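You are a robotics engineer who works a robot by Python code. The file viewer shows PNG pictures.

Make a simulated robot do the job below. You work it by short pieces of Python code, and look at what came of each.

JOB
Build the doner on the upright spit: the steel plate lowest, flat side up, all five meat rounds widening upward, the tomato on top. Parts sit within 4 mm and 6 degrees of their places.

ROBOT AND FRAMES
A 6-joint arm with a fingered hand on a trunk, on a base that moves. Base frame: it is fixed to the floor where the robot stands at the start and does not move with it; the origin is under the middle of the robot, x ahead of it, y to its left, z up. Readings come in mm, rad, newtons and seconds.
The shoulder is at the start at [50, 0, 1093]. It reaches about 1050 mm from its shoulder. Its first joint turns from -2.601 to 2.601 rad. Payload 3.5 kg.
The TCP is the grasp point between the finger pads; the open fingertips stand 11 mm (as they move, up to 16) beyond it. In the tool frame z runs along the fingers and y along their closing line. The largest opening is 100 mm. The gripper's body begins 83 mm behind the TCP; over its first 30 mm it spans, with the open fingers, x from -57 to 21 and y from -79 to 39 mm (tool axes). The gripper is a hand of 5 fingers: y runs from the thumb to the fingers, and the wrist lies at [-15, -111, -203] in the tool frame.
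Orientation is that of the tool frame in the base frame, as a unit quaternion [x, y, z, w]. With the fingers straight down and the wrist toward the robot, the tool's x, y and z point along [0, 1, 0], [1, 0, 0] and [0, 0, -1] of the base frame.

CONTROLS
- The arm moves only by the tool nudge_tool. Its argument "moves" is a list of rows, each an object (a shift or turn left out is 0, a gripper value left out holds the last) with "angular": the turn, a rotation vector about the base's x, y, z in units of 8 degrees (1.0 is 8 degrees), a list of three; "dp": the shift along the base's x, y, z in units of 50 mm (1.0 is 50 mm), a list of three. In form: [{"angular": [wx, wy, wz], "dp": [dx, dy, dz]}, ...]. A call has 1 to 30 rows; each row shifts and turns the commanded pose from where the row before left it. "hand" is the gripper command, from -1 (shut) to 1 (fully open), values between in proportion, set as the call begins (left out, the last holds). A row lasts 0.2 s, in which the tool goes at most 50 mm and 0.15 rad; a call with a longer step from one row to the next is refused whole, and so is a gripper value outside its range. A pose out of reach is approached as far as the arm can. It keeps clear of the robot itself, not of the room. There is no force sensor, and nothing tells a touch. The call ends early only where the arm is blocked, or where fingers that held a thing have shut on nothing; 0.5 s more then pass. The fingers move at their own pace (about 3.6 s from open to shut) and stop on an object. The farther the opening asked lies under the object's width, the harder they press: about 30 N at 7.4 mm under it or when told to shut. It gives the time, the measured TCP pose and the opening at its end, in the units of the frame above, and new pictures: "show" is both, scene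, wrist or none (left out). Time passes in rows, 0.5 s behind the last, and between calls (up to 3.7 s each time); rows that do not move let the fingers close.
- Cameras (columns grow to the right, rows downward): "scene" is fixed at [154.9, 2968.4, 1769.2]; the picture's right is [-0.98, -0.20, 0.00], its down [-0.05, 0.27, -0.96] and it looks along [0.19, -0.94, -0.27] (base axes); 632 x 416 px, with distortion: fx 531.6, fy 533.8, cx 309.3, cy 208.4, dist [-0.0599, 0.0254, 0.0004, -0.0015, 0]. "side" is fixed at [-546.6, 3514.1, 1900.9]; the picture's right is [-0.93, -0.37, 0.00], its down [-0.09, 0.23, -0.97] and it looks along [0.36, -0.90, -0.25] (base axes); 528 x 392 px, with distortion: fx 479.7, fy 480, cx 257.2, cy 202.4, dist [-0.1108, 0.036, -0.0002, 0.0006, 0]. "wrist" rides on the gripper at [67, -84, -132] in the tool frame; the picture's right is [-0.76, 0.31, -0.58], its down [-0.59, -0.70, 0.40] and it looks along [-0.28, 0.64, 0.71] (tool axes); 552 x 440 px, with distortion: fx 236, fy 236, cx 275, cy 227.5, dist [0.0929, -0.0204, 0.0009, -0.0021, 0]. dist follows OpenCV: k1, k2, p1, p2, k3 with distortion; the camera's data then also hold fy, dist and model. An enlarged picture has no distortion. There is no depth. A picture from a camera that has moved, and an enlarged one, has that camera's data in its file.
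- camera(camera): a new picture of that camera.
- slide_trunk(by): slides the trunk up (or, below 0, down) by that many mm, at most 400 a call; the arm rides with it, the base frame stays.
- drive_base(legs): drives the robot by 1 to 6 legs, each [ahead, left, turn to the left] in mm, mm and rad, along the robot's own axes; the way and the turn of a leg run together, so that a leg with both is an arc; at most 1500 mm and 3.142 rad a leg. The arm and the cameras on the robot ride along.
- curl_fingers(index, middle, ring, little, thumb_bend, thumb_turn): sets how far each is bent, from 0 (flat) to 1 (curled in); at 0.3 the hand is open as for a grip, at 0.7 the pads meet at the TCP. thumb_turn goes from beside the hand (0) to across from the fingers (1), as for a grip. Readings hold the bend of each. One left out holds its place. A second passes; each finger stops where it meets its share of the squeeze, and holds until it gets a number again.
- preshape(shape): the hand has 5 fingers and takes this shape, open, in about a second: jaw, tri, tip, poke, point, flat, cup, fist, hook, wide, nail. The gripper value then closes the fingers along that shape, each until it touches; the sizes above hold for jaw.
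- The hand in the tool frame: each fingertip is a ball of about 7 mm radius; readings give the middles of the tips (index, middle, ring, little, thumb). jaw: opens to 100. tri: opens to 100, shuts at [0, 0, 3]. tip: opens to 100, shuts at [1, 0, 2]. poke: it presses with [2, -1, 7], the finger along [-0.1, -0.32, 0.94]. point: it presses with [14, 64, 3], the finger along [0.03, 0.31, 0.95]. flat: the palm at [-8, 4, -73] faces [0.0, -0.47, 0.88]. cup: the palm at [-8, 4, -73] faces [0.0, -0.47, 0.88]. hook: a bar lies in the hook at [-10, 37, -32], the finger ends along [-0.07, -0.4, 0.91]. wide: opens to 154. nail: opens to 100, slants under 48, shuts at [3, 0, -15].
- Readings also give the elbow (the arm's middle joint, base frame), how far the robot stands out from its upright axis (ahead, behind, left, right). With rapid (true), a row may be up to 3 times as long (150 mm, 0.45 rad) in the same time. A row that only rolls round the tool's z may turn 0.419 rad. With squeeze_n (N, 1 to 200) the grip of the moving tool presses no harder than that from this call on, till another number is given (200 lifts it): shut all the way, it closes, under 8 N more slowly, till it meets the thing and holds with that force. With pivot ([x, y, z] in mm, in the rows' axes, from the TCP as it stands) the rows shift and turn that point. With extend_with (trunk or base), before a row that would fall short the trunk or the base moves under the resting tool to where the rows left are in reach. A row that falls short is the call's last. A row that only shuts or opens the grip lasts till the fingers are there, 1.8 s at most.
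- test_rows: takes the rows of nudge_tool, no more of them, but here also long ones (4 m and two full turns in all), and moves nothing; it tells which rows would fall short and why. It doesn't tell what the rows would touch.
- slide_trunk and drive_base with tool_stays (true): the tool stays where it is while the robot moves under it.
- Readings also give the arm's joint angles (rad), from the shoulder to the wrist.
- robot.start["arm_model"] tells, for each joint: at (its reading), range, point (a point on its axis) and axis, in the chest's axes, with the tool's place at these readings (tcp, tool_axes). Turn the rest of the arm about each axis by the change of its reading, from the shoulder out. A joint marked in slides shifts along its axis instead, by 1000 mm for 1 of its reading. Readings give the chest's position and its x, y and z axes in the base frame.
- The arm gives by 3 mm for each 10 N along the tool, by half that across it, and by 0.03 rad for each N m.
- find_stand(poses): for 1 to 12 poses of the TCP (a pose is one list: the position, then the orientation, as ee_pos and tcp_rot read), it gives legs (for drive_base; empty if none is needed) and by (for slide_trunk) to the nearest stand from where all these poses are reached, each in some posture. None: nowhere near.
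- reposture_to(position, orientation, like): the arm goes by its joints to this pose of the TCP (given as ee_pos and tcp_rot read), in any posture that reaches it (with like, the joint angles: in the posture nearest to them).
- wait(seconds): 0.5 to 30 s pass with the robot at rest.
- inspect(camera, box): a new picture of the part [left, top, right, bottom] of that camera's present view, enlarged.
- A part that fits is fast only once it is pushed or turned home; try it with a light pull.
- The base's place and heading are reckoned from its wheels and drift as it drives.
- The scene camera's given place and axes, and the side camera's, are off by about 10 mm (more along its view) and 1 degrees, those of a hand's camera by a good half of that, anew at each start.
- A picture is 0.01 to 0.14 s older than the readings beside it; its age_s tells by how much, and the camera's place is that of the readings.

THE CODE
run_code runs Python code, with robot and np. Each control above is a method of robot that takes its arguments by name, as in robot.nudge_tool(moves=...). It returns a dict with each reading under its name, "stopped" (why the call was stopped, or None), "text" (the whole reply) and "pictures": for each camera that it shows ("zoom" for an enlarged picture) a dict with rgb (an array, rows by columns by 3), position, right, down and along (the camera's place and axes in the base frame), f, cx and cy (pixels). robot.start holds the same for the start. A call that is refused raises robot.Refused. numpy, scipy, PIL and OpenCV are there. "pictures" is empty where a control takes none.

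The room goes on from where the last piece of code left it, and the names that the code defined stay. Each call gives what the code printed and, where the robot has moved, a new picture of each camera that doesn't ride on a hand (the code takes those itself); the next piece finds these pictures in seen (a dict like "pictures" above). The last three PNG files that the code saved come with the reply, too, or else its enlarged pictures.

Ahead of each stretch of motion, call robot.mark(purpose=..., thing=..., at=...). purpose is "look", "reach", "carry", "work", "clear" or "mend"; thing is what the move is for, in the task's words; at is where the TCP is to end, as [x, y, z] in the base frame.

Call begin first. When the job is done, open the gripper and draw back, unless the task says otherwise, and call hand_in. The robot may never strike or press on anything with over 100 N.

Request:
begin()

```text
The code runs in /workdir/runs/start0.
clock: 0.0
ee_pos: [705.6, -236.5, 1245.7]
tcp_rot: [0.707, 0.707, 0.0, -0.001]
width: 100.0
shape: jaw
bend: [0.3, 0.3, 0.3, 0.3, 0.3, 0.98]
fingertips: [[5.7, 54.7, 0.0], [-11.2, 56.5, 4.2], [-28.1, 57.4, 0.5], [-43.2, 53.3, -20.7], [0.3, -57.3, 2.8]]
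joint angles: [0.435, 2.108, 0.0, 0.216, 0.257, -1.511, -0.37]
elbow: [514.1, -218.1, 1398.6]
trunk travel left (down, up): [-588.0, 122.0]
robot x, y, heading: [4.2, 0.1, -0.002]
stands out: [776.0, 310.0, 310.0, 310.0]
chest position: [1.9, 0.3, 1092.8]
chest axes: [[1.0, 0.0, -0.0008], [0.0, 1.0, -0.0001], [0.0008, 0.0001, 1.0]]
at 0 s; pictures: scene, side
```

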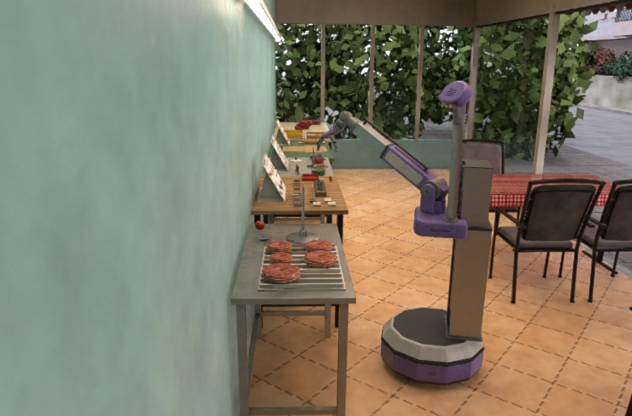

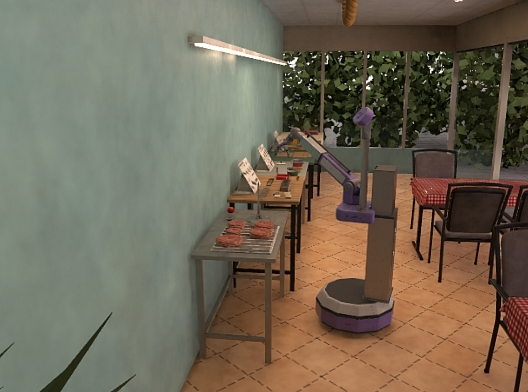

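```python
from PIL import Image
import cv2, json
print({k:v for k,v in robot.start.items() if k not in('pictures',)})
def save(p,name):
    Image.fromarray(np.asarray(p['rgb']).astype(np.uint8)).save(name)
def meta(p): return {k:v for k,v in p.items() if k!='rgb'}
z1=robot.inspect(camera='scene',box=[235,170,365,300])['pictures']['zoom'];save(z1,'z1.png');print(meta(z1),z1['rgb'].shape)
z2=robot.inspect(camera='side',box=[195,175,295,265])['pictures']['zoom'];save(z2,'z2.png');print(meta(z2),z2['rgb'].shape)
r=robot.camera(camera='wrist');w0=r['pictures']['wrist'];save(w0,'w0.png');print(meta(w0))
```

```text
{'stopped': None, 'text': 'clock: 0.0\nee_pos: [705.6, -236.5, 1245.7]\ntcp_rot: [0.707, 0.707, 0.0, -0.001]\nwidth: 100.0\nshape: jaw\nbend: [0.3, 0.3, 0.3, 0.3, 0.3, 0.98]\nfingertips: [[5.7, 54.7, 0.0], [-11.2, 56.5, 4.2], [-28.1, 57.4, 0.5], [-43.2, 53.3, -20.7], [0.3, -57.3, 2.8]]\njoint angles: [0.435, 2.108, 0.0, 0.216, 0.257, -1.511, -0.37]\nelbow: [514.1, -218.1, 1398.6]\ntrunk travel left (down, up): [-588.0, 122.0]\nrobot x, y, heading: [4.2, 0.1, -0.002]\nstands out: [776.0, 310.0, 310.0, 310.0]\nchest position: [1.9, 0.3, 1092.8]\nchest axes: [[1.0, 0.0, -0.0008], [0.0, 1.0, -0.0001], [0.0008, 0.0001, 1.0]]', 'clock': 0.0, 'ee_pos': [705.6, -236.5, 1245.7], 'tcp_rot': [0.707, 0.707, 0.0, -0.001], 'width': 100.0, 'shape': 'jaw', 'bend': [0.3, 0.3, 0.3, 0.3, 0.3, 0.98], 'fingertips': [[5.7, 54.7, 0.0], [-11.2, 56.5, 4.2], [-28.1, 57.4, 0.5], [-43.2, 53.3, -20.7], [0.3, -57.3, 2.8]], 'joint angles': [0.435, 2.108, 0.0, 0.216, 0.257, -1.511, -0.37], 'elbow': [514.1, -218.1, 1398.6], 'trunk travel left (down, up)': [-588.0, 122.0], 'robot x, y, heading': [4.2, 0.1, -0.002], 'stands out': [776.0, 310.0, 310.0, 310.0], 'chest position': [1.9, 0.3, 1092.8], 'chest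 axes': [[1.0, 0.0, -0.0008], [0.0, 1.0, -0.0001], [0.0008, 0.0001, 1.0]], 'arm_model': {'at': [0.43459, 2.10836, 0.0, 0.21677, 0.25656, -1.51093, -0.37071], 'range': [[-2.56563, 2.56563], [0.66323, 2.40855], [0.0, 0.0], [0.0, 0.33161], [-2.86234, 2.86234], [-2.00713, 2.00713], [-3.00197, 3.00197]], 'point': [[49.3, -0.1, -129.6], [49.2, -0.1, 0.4], [329.5, -130.3, 184.9], [513.8, -216.0, 306.3], [513.8, -216.0, 306.3], [591.7, -252.1, 357.5], [630.9, -252.1, 305.7]], 'axis': [[0.0008, 0.0001, -1.0], [-0.4211, -0.907, -0.0004], [0.0, 0.0, 0.0], [0.7787, -0.3617, 0.5127], [0.7787, -0.3617, 0.5127], [-0.2892, -0.932, -0.2183], [0.6024, 0.0, -0.7982]], 'slides': [False, False, False, True, False, False, False], 'tcp': [703.1, -237.1, 154.7], 'tool_axes': [[0.0001, 1.0, 0.0001], [1.0, -0.0001, 0.0007], [0.0007, 0.0001, -1.0]]}}
{'position': array([ 154.9, 2968.4, 1769.2]), 'right': array([-0.9804, -0.197 ,  0.    ]), 'down': array([-0.0537,  0.2671, -0.9622]), 'along': array([ 0.1896, -0.9433, -0.2724]), 'f': 1700.6, 'cx': 345.5, 'cy': 122.3, 'age_s': 0.081} (415, 632, 3)
{'position': array([-546.6, 3514.1, 1900.9]), 'right': array([-0.9292, -0.3696,  0.    ]), 'down': array([-0.0917,  0.2306, -0.9687]), 'along': array([ 0.358 , -0.9001, -0.2482]), 'f': 2087.4, 'cx': 317.3, 'cy': 119.2, 'age_s': 0.067} (393, 528, 3)
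{'position': array([ 620.7, -169.6, 1378.9]), 'right': array([ 0.3078, -0.7569,  0.5764]), 'down': array([-0.7034, -0.589 , -0.398 ]), 'along': array([ 0.6407, -0.2829, -0.7137]), 'f': 236.0, 'cx': 275.0, 'cy': 227.5, 'fy': 236.0, 'dist': array([ 0.0929, -0.0204,  0.0009, -0.0021,  0.    ]), 'model': 'radial', 'age_s': 0.087}
at 0 s; pictures: z1.png, z2.png, w0.png
```

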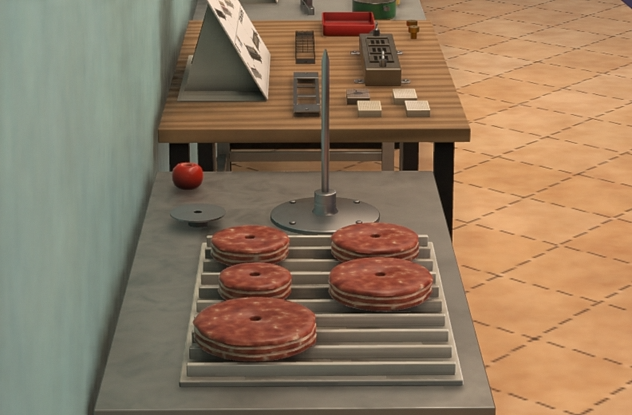

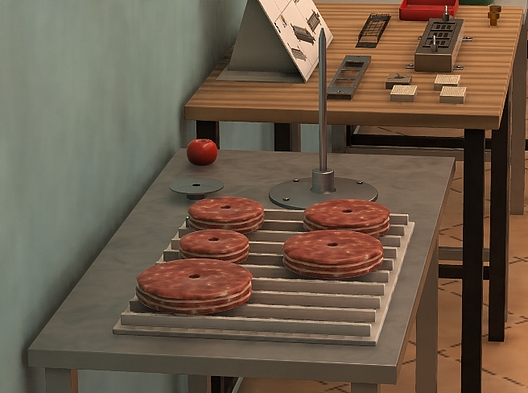

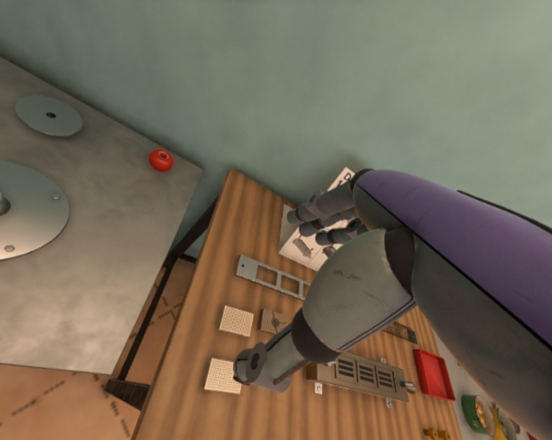

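```python
def insp(cam,box,name=None,scale=1):
    p=robot.inspect(camera=cam,box=box)['pictures']['zoom']
    if name:
        im=Image.fromarray(np.asarray(p['rgb']).astype(np.uint8))
        if scale!=1: im=im.resize((im.width*scale,im.height*scale),Image.LANCZOS)
        im.save(name)
    return p
za=insp('scene',[245,180,335,250],'za.png',2);print(meta(za),za['rgb'].shape)
zb=insp('scene',[250,230,355,299],'zb.png',2);print(meta(zb),zb['rgb'].shape)
zc=insp('side',[212,178,292,238],'zc.png',2);print(meta(zc),zc['rgb'].shape)
```

```text
{'position': array([ 154.9, 2968.4, 1769.2]), 'right': array([-0.9804, -0.197 ,  0.    ]), 'down': array([-0.0537,  0.2671, -0.9622]), 'along': array([ 0.1896, -0.9433, -0.2724]), 'f': 3159.4, 'cx': 430.6, 'cy': 168.3, 'age_s': 0.081} (415, 632, 3)
{'position': array([ 154.9, 2968.4, 1769.2]), 'right': array([-0.9804, -0.197 ,  0.    ]), 'down': array([-0.0537,  0.2671, -0.9622]), 'along': array([ 0.1896, -0.9433, -0.2724]), 'f': 3193.8, 'cx': 356.7, 'cy': -129.0, 'age_s': 0.081} (415, 632, 3)
{'position': array([-546.6, 3514.1, 1900.9]), 'right': array([-0.9292, -0.3696,  0.    ]), 'down': array([-0.0917,  0.2306, -0.9687]), 'along': array([ 0.358 , -0.9001, -0.2482]), 'f': 3137.1, 'cx': 298.2, 'cy': 159.8, 'age_s': 0.067} (393, 528, 3)
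at 0 s; pictures: za.png, zb.png, zc.png
```

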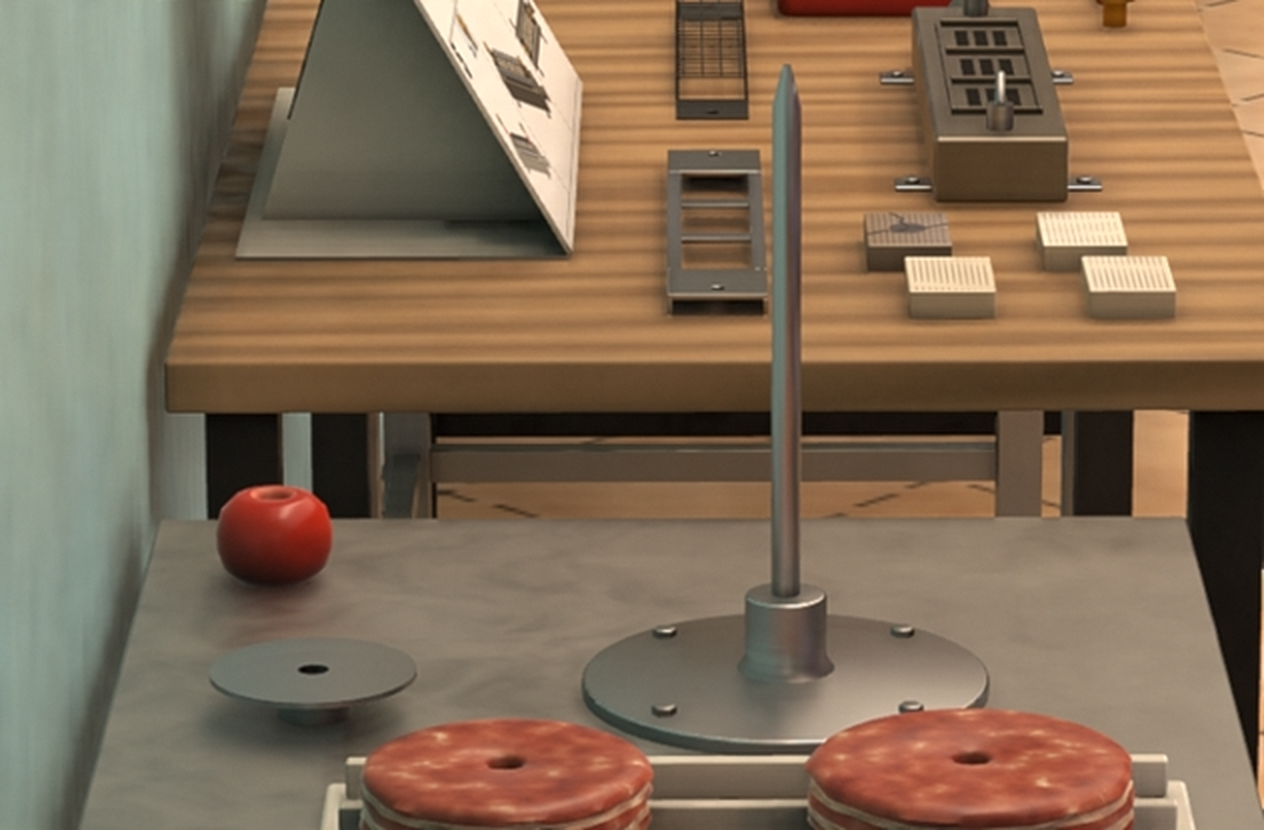

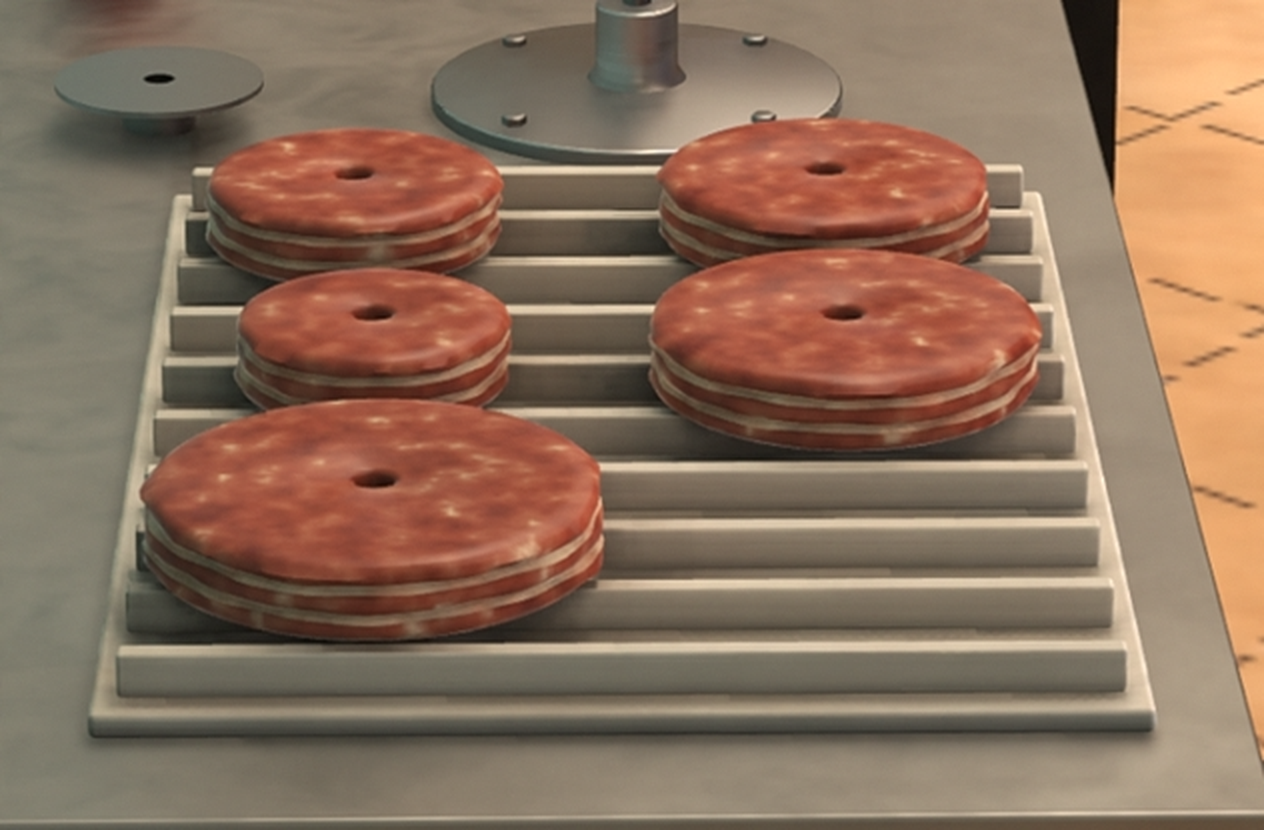

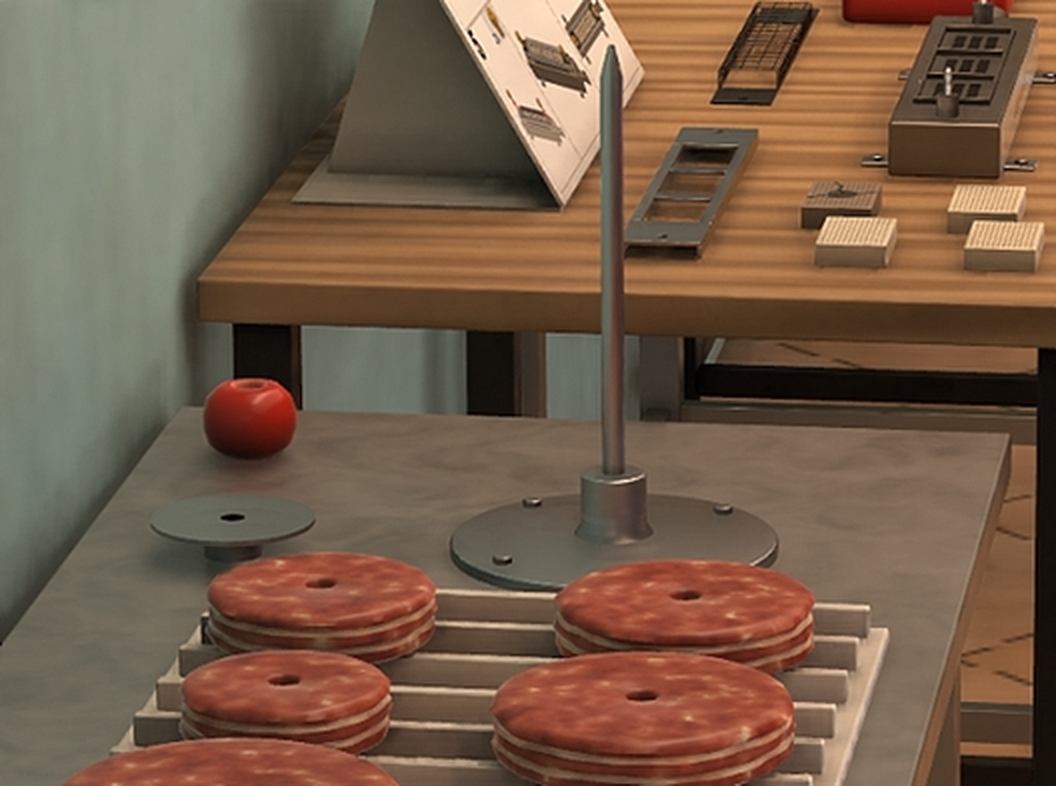

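```python
wa=insp('wrist',[0,70,210,270],'wa.png',2);print(meta(wa),wa['rgb'].shape)
zd=insp('scene',[295,100,385,165],'zd.png',2);print(meta(zd))
ze=insp('side',[260,110,340,170],'ze.png',2);print(meta(ze))
```

```text
{'position': array([ 620.7, -169.6, 1378.9]), 'right': array([ 0.3078, -0.7569,  0.5764]), 'down': array([-0.7034, -0.589 , -0.398 ]), 'along': array([ 0.6407, -0.2829, -0.7137]), 'f': 540.0, 'cx': 613.8, 'cy': 346.6, 'age_s': 0.087} (443, 552, 3)
{'position': array([ 154.9, 2968.4, 1769.2]), 'right': array([-0.9804, -0.197 ,  0.    ]), 'down': array([-0.0537,  0.2671, -0.9622]), 'along': array([ 0.1896, -0.9433, -0.2724]), 'f': 3385.6, 'cx': 119.2, 'cy': 690.4, 'age_s': 0.081}
{'position': array([-546.6, 3514.1, 1900.9]), 'right': array([-0.9292, -0.3696,  0.    ]), 'down': array([-0.0917,  0.2306, -0.9687]), 'along': array([ 0.358 , -0.9001, -0.2482]), 'f': 3110.0, 'cx': -15.4, 'cy': 602.7, 'age_s': 0.067}
at 0 s; pictures: wa.png, zd.png, ze.png
```

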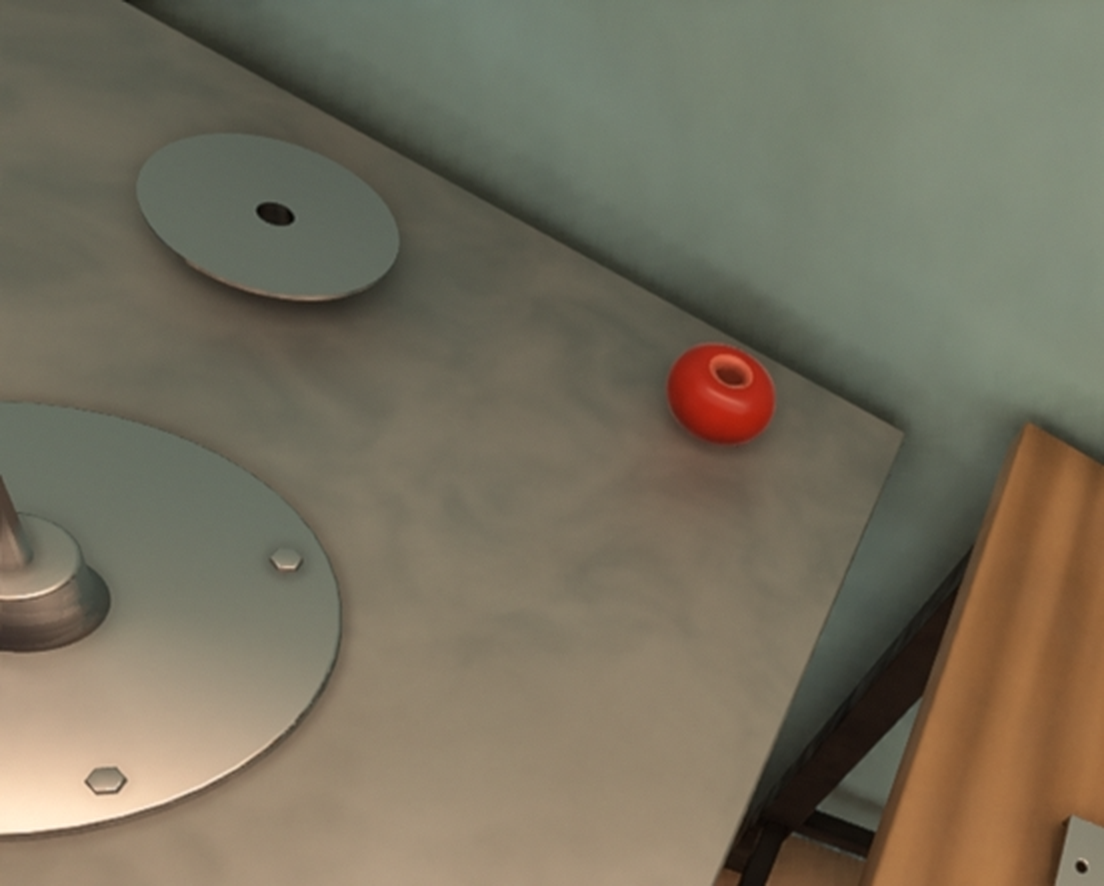

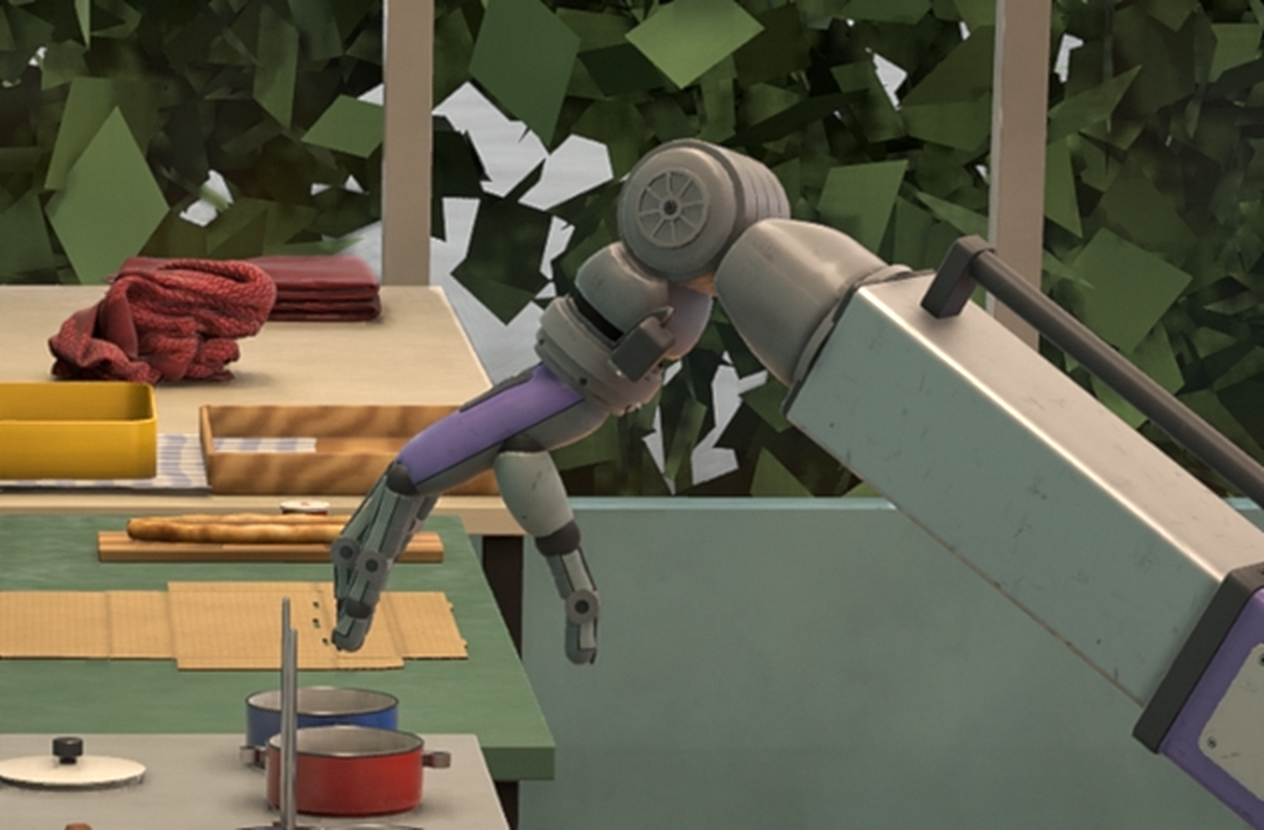

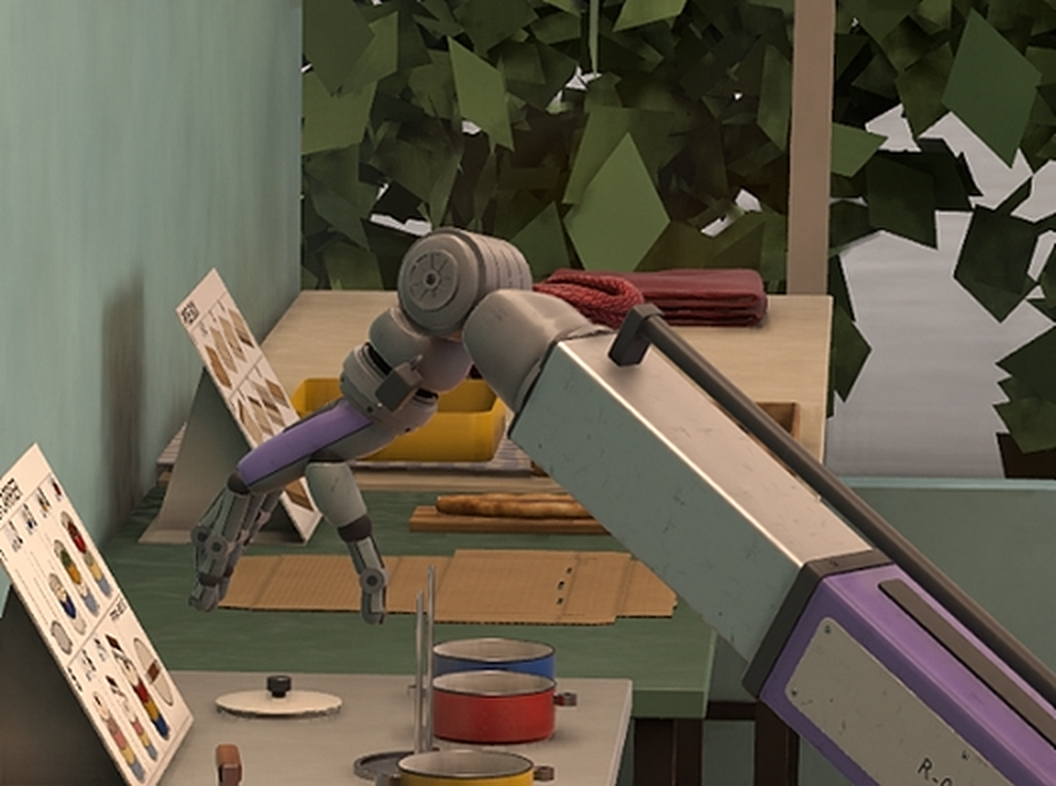

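```python
from scipy.spatial.transform import Rotation as Rot
from scipy.optimize import least_squares
np.set_printoptions(precision=2,suppress=True,linewidth=150)
def Rcam(p):
    M=np.array([p['right'],p['down'],p['along']]).T
    U,_,Vt=np.linalg.svd(M);return U@Vt
def state():
    r=robot.camera(camera='wrist');return r
st0=robot.start
def pose(r): return np.array(r['ee_pos'],float),Rot.from_quat(r['tcp_rot']).as_matrix()
def nrm(p,u,v,s=2):
    return np.array([((u+.5)/s-.5-p['cx'])/p['f'],((v+.5)/s-.5-p['cy'])/p['f']])
OBS=[]
def ob(cam,p,name,u,v,s=2,sig=1.5):
    OBS.append((cam,np.array(p['position'],float),Rcam(p),name,nrm(p,u,v,s),sig/s/p['f']))
for n,a,c,w in [('plate',(313,669),(232,517),(275,213)),('tom',(274,493),(250,384),(731,371)),('tc',(160,520),(183,407),(904,432)),('wc',(165,364),(198,279),(1031,424)),
  ('b1',(665,630),(532,501),(286,558)),('b2',(903,629),(723,507),(105,779)),('tip',(787,65),(611,46),None),('root',(786,594),(614,472),None),('b3',(664,708),(502,558),None),('tc2',(1186,518),(1010,434),None)]:
    ob('scene',za,n,*a);ob('side',zc,n,*c)
    if w: ob('wrist',wa,n,*w)
for n,a,c in [('m2',(355,173),(321,583)),('m3',(825,168),(686,595)),('m1',(373,312),(284,680)),('m4',(843,312),(642,695))]:
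    ob('scene',zb,n,*a);ob('side',zc,n,*c)
ob('scene',zb,'m5',375,479);ob('side',z2,'m5',194,276,s=1,sig=1)
P0,R0=pose(st0)
KNOWN={'th0':P0+R0@st0['fingertips'][4],'ix0':P0+R0@st0['fingertips'][0]}
ob('scene',zd,'th0',581,649,sig=4);ob('side',ze,'th0',373,610,sig=4);ob('scene',zd,'ix0',347,636,sig=5);ob('side',ze,'ix0',203,597,sig=5)
CAMS=['scene','side','wrist'];CAL={c:np.zeros(6) for c in CAMS};PTS={}
def corr(cam,C,R,cal=None):
    c=(cal or CAL)[cam];return C+R@c[:3],R@Rot.from_rotvec(c[3:]).as_matrix()
def tri(name):
    A=np.zeros((3,3));b=np.zeros(3)
    for cam,C,R,n,xy,s in OBS:
        if n!=name: continue
        C,R=corr(cam,C,R);d=R@np.r_[xy,1];d/=np.linalg.norm(d);M=np.eye(3)-np.outer(d,d);A+=M;b+=M@C
    return np.linalg.solve(A,b)
EXTRA=[]
def ba(verbose=True):
    names=sorted({o[3] for o in OBS}-set(KNOWN))
    x0=np.r_[np.concatenate([CAL[c] for c in CAMS]),np.concatenate([PTS[n] if n in PTS else tri(n) for n in names])]
    def un(x):
        cal={c:x[6*i:6*i+6] for i,c in enumerate(CAMS)};P={n:x[18+3*i:21+3*i] for i,n in enumerate(names)};P.update(KNOWN);return cal,P
    def f(x):
        cal,P=un(x);r=[]
        RR={c:Rot.from_rotvec(cal[c][3:]).as_matrix() for c in CAMS}
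        for cam,C,R,n,xy,s in OBS:
            q=RR[cam].T@(R.T@(P[n]-C)-cal[cam][:3]);r+=list((q[:2]/q[2]-xy)/s)
        for c in CAMS:
            k=.6 if c=='wrist' else 1
            r+=list(cal[c][:3]/(7*k))+list(cal[c][3:]/(.012*k))
        for e in EXTRA: r+=list(np.atleast_1d(e(P)))
        return np.array(r)
    s=least_squares(f,x0,x_scale='jac');cal,P=un(s.x);CAL.update(cal);PTS.update(P)
    sd=np.sqrt(np.diag(np.linalg.inv(s.jac.T@s.jac)))
    if verbose:
        for i,c in enumerate(CAMS): print(c,cal[c][:3],np.degrees(cal[c][3:]),'sd',sd[6*i:6*i+3],np.degrees(sd[6*i+3:6*i+6]))
        for i,n in enumerate(names): print(n,P[n],sd[18+3*i:21+3*i])
        r=s.fun[:2*len(OBS)].reshape(-1,2);print('rms',np.sqrt((r**2).mean()),[(o[0],o[3],x.round(1).tolist()) for o,x in zip(OBS,r) if abs(x).max()>2])
EXTRA+= [lambda P:(P['tip'][:2]-P['root'][:2])/.5, lambda P:[(P['b1'][2]-P['b2'][2])/.3,(P['b1'][2]-P['b3'][2])/.3,(P['tc'][2]-P['tc2'][2])/.5], lambda P:((P['b2']+P['b3'])[:2]/2-P['root'][:2])/.5]
ba()
```

```text
scene [-2.76  0.76 -5.56] [ 0.38 -0.21 -0.35] sd [5.68 4.99 5.39] [0.09 0.1  0.14]
side [ 2.2  -0.58  4.8 ] [-0.57  0.22  0.44] sd [6.06 5.66 5.95] [0.08 0.09 0.15]
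wrist [-0.44 -0.77  0.86] [ 0.06  0.05 -0.07] sd [3.7  3.31 2.81] [0.29 0.35 0.23]
b1 [853.79  57.89 790.82] [2.36 5.31 2.19]
b2 [737.91  30.49 790.83] [2.13 5.08 2.17]
b3 [826.11 175.29 790.82] [2.44 5.44 2.2 ]
m1 [792.48 568.04 838.89] [3.89 9.37 3.8 ]
m2 [843.79 402.32 839.36] [3.7  9.16 3.53]
m3 [644.32 344.65 836.99] [2.89 8.52 3.24]
m4 [603.39 520.94 837.09] [3.07 8.67 3.49]
m5 [745.49 745.27 838.96] [ 4.58 11.97  5.11]
plate [997.73 187.56 802.14] [2.76 5.68 2.48]
root [782.01 102.88 828.83] [2.16 5.15 2.17]
tc [1167.95 -103.11  778.55] [3.18 6.46 2.65]
tc2 [ 635.01 -227.1   778.54] [2.08 7.92 2.67]
tip [ 782.03  102.89 1093.43] [2.08 5.18 1.78]
tom [1077.33  -14.03  826.07] [2.79 5.8  2.43]
wc [1184.25 -167.21  847.21] [3.15 6.48 2.56]
rms 0.2580100025119566 []
at 0 s; pictures: none, as the robot has not moved
```

```python
wb=insp('wrist',[220,150,420,400],'wb.png',2);print(meta(wb))
zf=insp('scene',[310,125,350,156],'zf.png',2);print(meta(zf))
zg=insp('side',[205,215,285,262],'zg.png',2);print(meta(zg))
```

```text
{'position': array([ 620.7, -169.6, 1378.9]), 'right': array([ 0.31, -0.76,  0.58]), 'down': array([-0.7 , -0.59, -0.4 ]), 'along': array([ 0.64, -0.28, -0.71]), 'f': 432.2, 'cx': 196.9, 'cy': 140.3, 'age_s': 0.087}
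{'position': array([ 154.9, 2968.4, 1769.2]), 'right': array([-0.98, -0.2 ,  0.  ]), 'down': array([-0.05,  0.27, -0.96]), 'along': array([ 0.19, -0.94, -0.27]), 'f': 7123.7, 'cx': 38.0, 'cy': 1115.2, 'age_s': 0.081}
{'position': array([-546.6, 3514.1, 1900.9]), 'right': array([-0.93, -0.37,  0.  ]), 'down': array([-0.09,  0.23, -0.97]), 'along': array([ 0.36, -0.9 , -0.25]), 'f': 3157.1, 'cx': 344.6, 'cy': -41.9, 'age_s': 0.067}
at 0 s; pictures: wb.png, zf.png, zg.png
```

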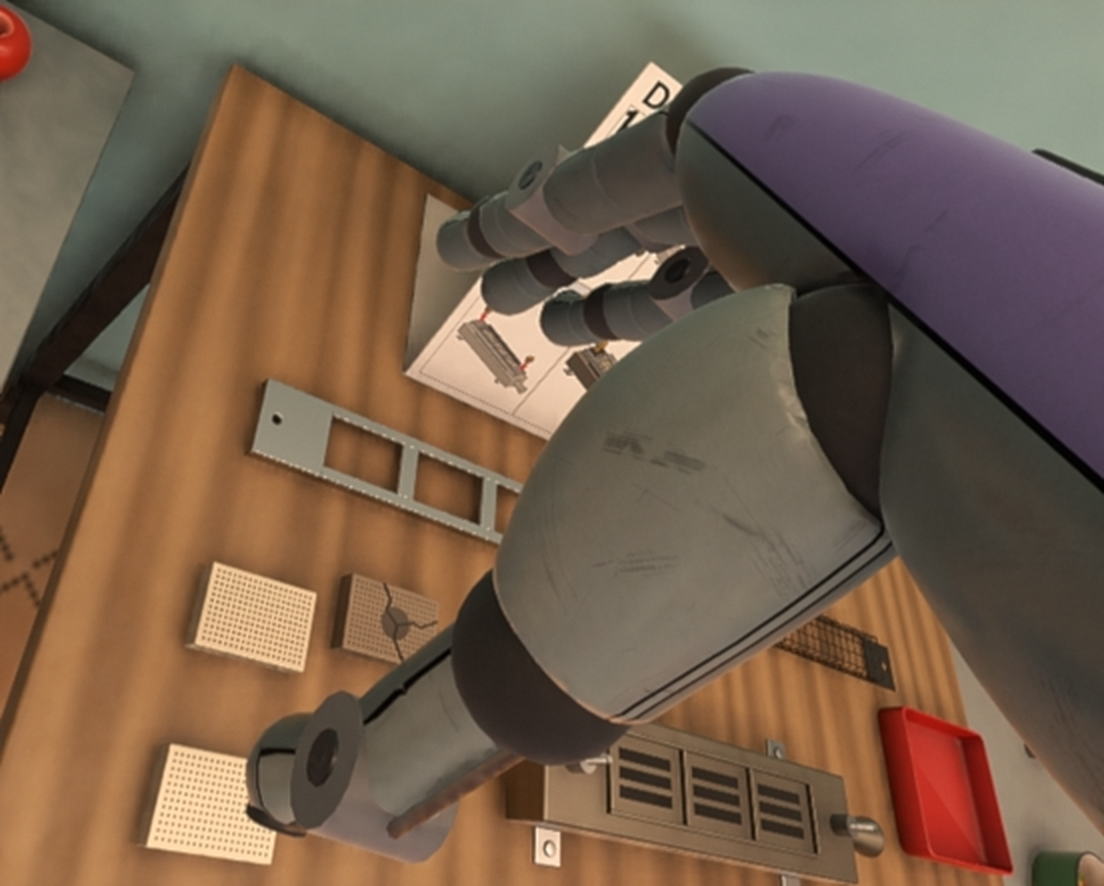

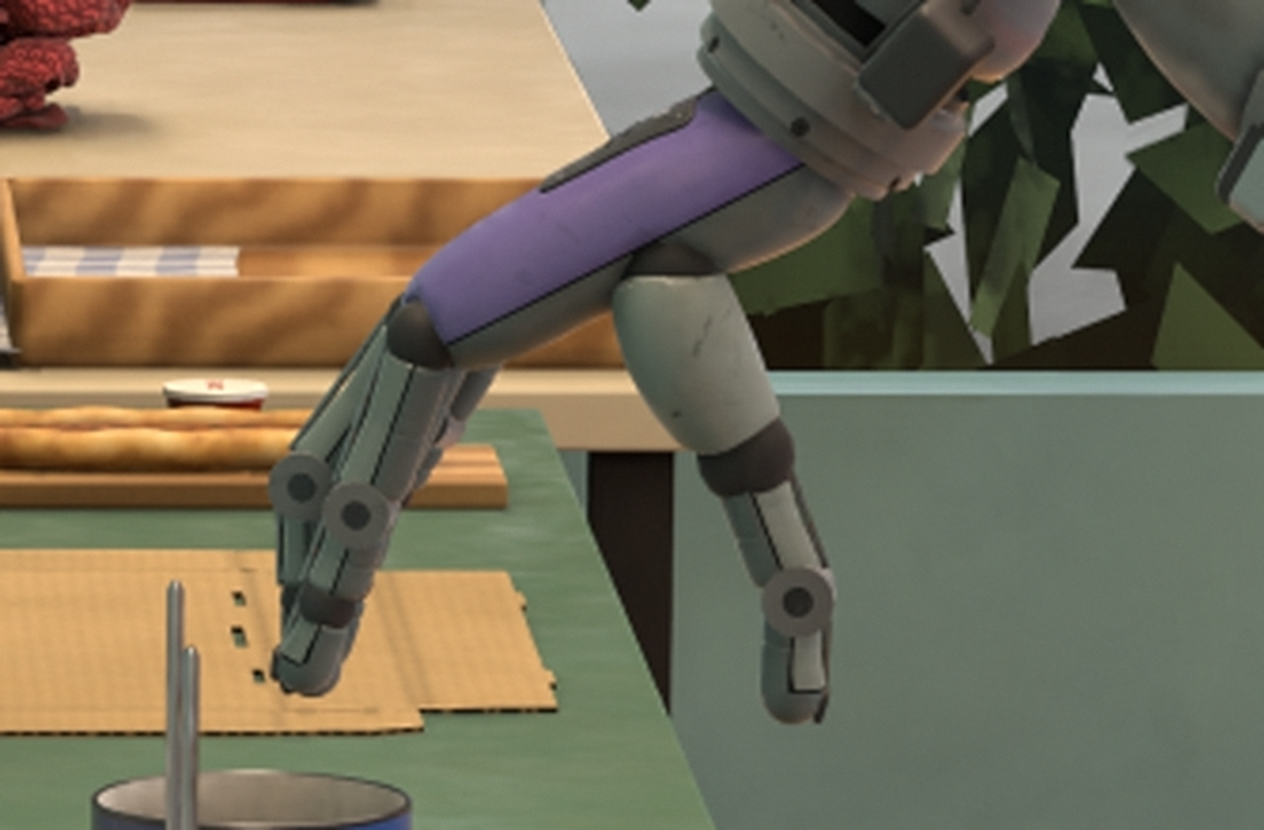

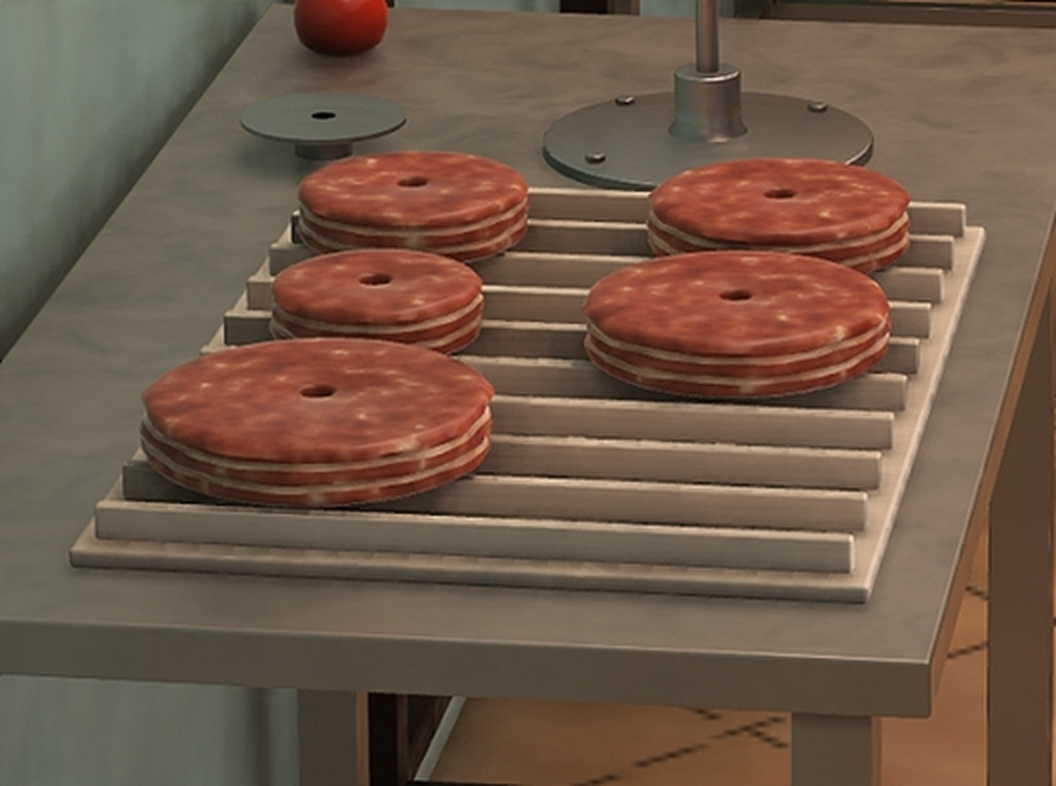

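```python
for n,a,c in [('rk1',(90,717),(70,551)),('rk2',(1154,711),(868,587)),('rk3',(1040,194),(984,228)),('rb10',(1126,647),(852,541)),('rb10f',(118,652),(96,507)),('rb1',(1023,169),(964,207))]:
    ob('scene',zb,n,*a,sig=2);ob('side',zg,n,*c,sig=2)
for n,c in [('m2',(412,182)),('m3',(779,194)),('m1',(375,279)),('m4',(735,295)),('m5',(317,391)),('plate',(323,115))]: ob('side',zg,n,*c)
EXTRA+=[lambda P:[(P['rk1'][2]-P['rk2'][2])/.5,(P['rk3'][2]-P['rk2'][2])/.5,(P['rb10'][2]-P['rb1'][2])/.5,(P['rb10'][2]-P['rb10f'][2])/.5]]
ba()
def ray(cam,p,u,v,s=2):
    C,R=corr(cam,np.array(p['position'],float),Rcam(p));xy=nrm(p,u,v,s)
    if 'dist' in p: xy=cv2.undistortPointsIter(xy.reshape(1,1,2),np.eye(3),np.array(p['dist']),None,None,(3,100,1e-10)).ravel()
    d=R@np.r_[xy,1];return C,d/np.linalg.norm(d)
def onz(cam,p,u,v,z,s=2):
    C,d=ray(cam,p,u,v,s);return C+d*(z-C[2])/d[2]
def proj(cam,p,X,s=2):
    C,R=corr(cam,np.array(p['position'],float),Rcam(p));q=(np.atleast_2d(X)-C)@R;xy=q[:,:2]/q[:,2:]
    if 'dist' in p: xy=cv2.projectPoints(np.c_[xy,np.ones(len(xy))],np.zeros(3),np.zeros(3),np.eye(3),np.array(p['dist']))[0].reshape(-1,2)
    return (xy*p['f']+[p['cx'],p['cy']]+.5)*s-.5
U=PTS['rk1']-PTS['rk2'];U[2]=0;print(np.linalg.norm(U));U/=np.linalg.norm(U);V=np.array([-U[1],U[0],0]);print(np.degrees(np.arctan2(U[1],U[0])))
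d=PTS['rk2']-PTS['rk3'];print(np.degrees(np.arctan2(-d[0],d[1])),np.linalg.norm(d))
def uv(X): return np.array([X@U,X@V,X[2]])
for n in PTS: print(n,uv(PTS[n]))
zr=PTS['rb10'][2]
for a,c in zip([(1126,647),(1112,583),(1099,523),(1087,466),(1075,411),(1063,358),(1052,308),(1042,260),(1032,214),(1023,169)],[(852,541),(866,498),(880,457),(893,418),(906,379),(919,343),(930,307),(942,273),(953,239),(964,207)]):
    print(uv(onz('scene',zb,*a,zr)),uv(onz('side',zg,*c,zr)))
for n,l,r_,v in [('m1',236,511,318),('m2',207,503,180),('m3',658,989,176),('m4',650,1041,322),('m5',141,604,492),('plate',55,263,80)]:
    print(n,np.linalg.norm(onz('scene',zb,l,v,PTS[n][2])-onz('scene',zb,r_,v,PTS[n][2])))
```

```text
scene [-3.1   0.33 -8.27] [ 0.37 -0.2  -0.38] sd [5.22 4.82 5.13] [0.09 0.09 0.14]
side [ 2.59 -1.13  6.92] [-0.59  0.22  0.41] sd [5.79 5.28 5.79] [0.08 0.09 0.14]
wrist [-0.35 -0.55  0.99] [ 0.03  0.07 -0.08] sd [3.7  3.3  2.79] [0.28 0.35 0.22]
b1 [853.75  57.37 790.4 ] [2.35 5.28 2.17]
b2 [737.83  29.99 790.42] [2.12 5.05 2.16]
b3 [826.06 174.86 790.39] [2.43 5.42 2.19]
m1 [792.82 566.37 837.99] [3.48 7.79 3.15]
m2 [844.15 400.73 838.47] [3.37 7.82 3.04]
m3 [643.92 345.35 836.98] [2.73 7.53 2.88]
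m4 [603.1  520.99 836.89] [2.85 7.49 3.01]
m5 [745.86 743.43 837.94] [3.72 8.21 3.49]
plate [997.8  187.05 801.54] [2.74 5.64 2.44]
rb1 [572.5  233.56 803.75] [2.66 8.55 3.19]
rb10 [449.01 763.75 803.72] [2.78 7.25 3.2 ]
rb10f [818.11 850.31 803.77] [4.01 7.4  3.22]
rk1 [823.54 869.53 785.67] [4.07 7.37 3.28]
rk2 [435.87 777.86 785.61] [2.78 7.23 3.25]
rk3 [567.12 214.23 785.61] [2.66 8.63 3.25]
root [781.96 102.43 828.45] [2.16 5.13 2.16]
tc [1168.09 -103.74  777.96] [3.17 6.43 2.61]
tc2 [ 634.98 -228.2   777.99] [2.07 7.83 2.63]
tip [ 782.03  102.45 1093.19] [2.07 5.15 1.77]
tom [1077.45  -14.61  825.49] [2.78 5.77 2.4 ]
wc [1184.47 -167.9   846.56] [3.14 6.45 2.52]
rms 0.28092060647754263 []
398.36223714695194
13.302815328216745
13.109047050444094 578.7156797985232
b1 [ 844.04 -140.62  790.4 ]
b2 [ 724.93 -140.59  790.42]
b3 [844.13 -19.91 790.39]
m1 [901.87 368.75 837.99]
m2 [913.7  195.74 838.47]
m3 [706.11 187.92 836.98]
m4 [706.79 368.24 836.89]
m5 [896.91 551.86 837.94]
plate [1014.07  -47.56  801.54]
root [784.55 -80.25 828.45]
tc [1112.88 -369.73  777.96]
tc2 [ 565.44 -368.18  777.99]
tip [ 784.62  -80.25 1093.19]
tom [1045.18 -262.14  825.49]
wc [1114.05 -435.94  846.56]
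th0 [ 576.55 -379.03 1242.98]
ix0 [ 686.79 -399.55 1245.63]
rb1 [610.88  95.57 803.75]
rb10 [612.7  639.94 803.72]
rb10f [991.81 639.25 803.77]
rk1 [1001.52  656.7   785.67]
rk2 [603.16 656.7  785.61]
rk3 [601.2   77.99 785.61]
[612.89 639.48 803.72] [612.15 641.55 803.72]
[612.72 578.18 803.72] [612.24 580.28 803.72]
[612.51 517.92 803.72] [612.01 519.62 803.72]
[612.15 457.98 803.72] [611.94 459.83 803.72]
[611.97 397.48 803.72] [611.87 397.88 803.72]
[611.96 336.53 803.72] [611.27 338.6  803.72]
[611.82 276.49 803.72] [611.74 277.41 803.72]
[611.44 216.39 803.72] [611.3  217.54 803.72]
[611.24 156.36 803.72] [611.41 155.71 803.72]
[610.68  95.2  803.72] [611.15  95.54 803.72]
m1 113.61849034803961
m2 129.86899872413161
m3 146.07635022773144
m4 161.83131845619215
m5 178.07675471567018
plate 99.27437245333543
at 0 s; pictures: none, as the robot has not moved
```

```python
AM=robot.start['arm_model'];Q0=np.array(AM['at']);RNG=np.array(AM['range']);AP=np.array(AM['point']);AX=np.array(AM['axis'])
TR0=np.array(AM['tool_axes']).T;TP0=np.array(AM['tcp'])
def fk(q):
    R=np.eye(3);t=np.zeros(3);pts=[]
    for i in range(7):
        pts.append(R@AP[i]+t);dq=q[i]-Q0[i]
        if i==2: continue
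        if AM['slides'][i]: t=t+R@AX[i]*1000*dq
        else:
            Ri=Rot.from_rotvec(AX[i]/np.linalg.norm(AX[i])*dq).as_matrix();t=t+R@(AP[i]-Ri@AP[i]);R=R@Ri
    return R@TP0+t,R@TR0,np.array(pts)
IDX=[0,1,3,4,5,6]
def ik(P,R,chest,q0):
    def f(x):
        q=np.zeros(7);q[IDX]=x;p,r,_=fk(q);return np.r_[p+chest-P,200*Rot.from_matrix(r@R.T).as_rotvec()]
    s=least_squares(f,np.array(q0)[IDX]);q=np.zeros(7);q[IDX]=s.x
    m=np.minimum(q-RNG[:,0],RNG[:,1]-q)[IDX]
    return q,m,fk(q)[2]+chest
def ori(yaw,t,pitch=0):
    # yaw: heading of the closing line (thumb->fingers); t: lean about it (index side up); pitch>0: thumb lower
    B=np.array([[0,1,0],[1,0,0],[0,0,-1.]]).T
    return Rot.from_euler('z',yaw,degrees=True).as_matrix()@Rot.from_euler('y',-pitch,degrees=True).as_matrix()@Rot.from_euler('x',t,degrees=True).as_matrix()@B
print(ori(0,27,5))
chest=np.array([152,0,1093.])
for n,P,yaw in [('plate',[998,187,800],-80),('spit hi',[782,102,1140],-80),('spit lo',[782,102,850],-80),('m1',[793,566,830],-50),('m2',[844,401,830],-60),('m3',[644,345,830],-70),('m4',[603,521,830],-40),('m5',[746,743,830],0),('tom',[1077,-15,803],-25),('spit tom',[782,102,1040],-80),('spit tom',[782,102,1040],10)]:
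    q,m,pts=ik(np.array(P),ori(yaw,28,3),chest,Q0);a,b=pts[1][:2],pts[5][:2];s=PTS['tip'][:2]
    k=np.clip((s-a)@(b-a)/((b-a)@(b-a)),0,1)
    print(n,q,m,'wrist',pts[5],'arm-spit',np.linalg.norm(a+k*(b-a)-s).round())
```

```text
[[-0.04  1.    0.08]
 [ 0.89  0.    0.45]
 [ 0.45  0.09 -0.89]]
plate [-0.4   1.4   0.    0.26 -0.85 -1.23  2.18] [2.16 0.73 0.07 2.02 0.77 0.82] wrist [870.25 286.31 966.1 ] arm-spit 134.0
spit hi [-0.42  1.98  0.    0.06 -0.79 -1.64  1.77] [2.15 0.43 0.06 2.07 0.36 1.23] wrist [ 654.23  201.33 1306.08] arm-spit 162.0
spit lo [-0.42  1.42  0.    0.02 -0.84 -1.25  2.18] [2.15 0.75 0.02 2.02 0.75 0.82] wrist [ 654.25  201.31 1016.1 ] arm-spit 162.0
m1 [-0.94  1.44  0.    0.26 -0.84 -1.27  2.16] [1.63 0.77 0.08 2.03 0.74 0.84] wrist [632.7  588.13 996.1 ] arm-spit 408.0
m2 [-0.75  1.42  0.    0.19 -0.84 -1.24  2.16] [1.82 0.76 0.14 2.02 0.76 0.85] wrist [689.98 450.63 996.1 ] arm-spit 318.0
m3 [-0.95  1.38  0.    0.05 -0.83 -1.5   2.44] [1.61 0.72 0.05 2.03 0.51 0.56] wrist [500.96 420.62 996.12] arm-spit 414.0
m4 [-1.13  1.4   0.    0.1  -0.85 -1.26  2.2 ] [1.43 0.74 0.1  2.02 0.75 0.8 ] wrist [441.3  514.96 996.1 ] arm-spit 483.0
m5 [-0.98  1.44  0.    0.29 -0.5  -0.73  1.39] [1.58 0.78 0.04 2.36 1.28 1.61] wrist [625.97 634.42 996.05] arm-spit 426.0
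tom [ 0.09  1.4   0.    0.25  0.24 -0.59  0.36] [2.48 0.74 0.08 2.62 1.42 2.64] wrist [922.29 -62.62 969.02] arm-spit 152.0
spit tom [-0.42  1.79  0.    0.03 -0.79 -1.52  1.9 ] [2.15 0.61 0.03 2.07 0.49 1.1 ] wrist [ 654.23  201.32 1206.09] arm-spit 162.0
spit tom [ 0.05  1.8   0.    0.02  0.58 -1.19 -0.12] [2.51 0.61 0.02 2.28 0.81 2.88] wrist [ 682.56  -25.71 1206.03] arm-spit 162.0
at 0 s; pictures: none, as the robot has not moved
```

```python
def show(r,keys=('clock','ee_pos','tcp_rot','width','shape','bend','fingertips','joint angles','chest position','robot x, y, heading','stopped')):
    print({k:r.get(k) for k in keys})
robot.mark(purpose='reach',thing='steel plate',at=[998,187,798])
r=robot.drive_base(legs=[[145,0,0]]);show(r)
r=robot.preshape(shape='wide');print(r['text']);S=r;st1=r
zh=insp('scene',[282,122,332,156],'zh.png',2);print(meta(zh))
zi=insp('side',[255,122,305,158],'zi.png',2);print(meta(zi))
wc=insp('wrist',[0,60,420,440],'wc.png',2)
```

```text
{'clock': 1.5, 'ee_pos': [845.9, -236.1, 1247.2], 'tcp_rot': [0.707, 0.707, 0.0, -0.001], 'width': 100.0, 'shape': 'jaw', 'bend': [0.3, 0.3, 0.3, 0.3, 0.3, 0.98], 'fingertips': [[5.7, 54.7, 0.0], [-11.2, 56.5, 4.2], [-28.1, 57.4, 0.5], [-43.2, 53.3, -20.7], [0.3, -57.3, 2.8]], 'joint angles': [0.436, 2.11, 0.0, 0.216, 0.257, -1.513, -0.372], 'chest position': [143.0, 0.5, 1092.7], 'robot x, y, heading': [144.1, -0.8, 0.002], 'stopped': None}
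clock: 2.4
ee_pos: [847.3, -237.9, 1246.3]
tcp_rot: [0.707, 0.707, 0.0, -0.001]
width: 152.3
shape: wide
bend: [0.11, 0.14, 0.12, 0.0, 0.0, 1.0]
fingertips: [[6.4, 81.7, -20.4], [-10.2, 82.5, -14.5], [-27.6, 81.9, -16.8], [-45.8, 74.0, -39.0], [-0.5, -84.9, -12.8]]
joint angles: [0.435, 2.11, 0.0, 0.216, 0.257, -1.513, -0.372]
elbow: [659.8, -214.7, 1399.3]
trunk travel left (down, up): [-588.0, 122.0]
robot x, y, heading: [144.0, -0.8, 0.002]
stands out: [796.0, 332.0, 310.0, 310.0]
chest position: [145.0, 0.1, 1093.4]
chest axes: [[1.0, -0.0002, -0.0007], [0.0002, 1.0, -0.0001], [0.0007, 0.0001, 1.0]]
{'position': array([ 154.9, 2968.4, 1769.2]), 'right': array([-0.98, -0.2 ,  0.  ]), 'down': array([-0.05,  0.27, -0.96]), 'along': array([ 0.19, -0.94, -0.27]), 'f': 6500.3, 'cx': 343.9, 'cy': 1053.9, 'age_s': 0.088}
{'position': array([-546.6, 3514.1, 1900.9]), 'right': array([-0.93, -0.37,  0.  ]), 'down': array([-0.09,  0.23, -0.97]), 'along': array([ 0.36, -0.9 , -0.25]), 'f': 5045.8, 'cx': 22.8, 'cy': 854.2, 'age_s': 0.075}
at 2 s; pictures: scene, side, zh.png, zi.png, wc.png
```

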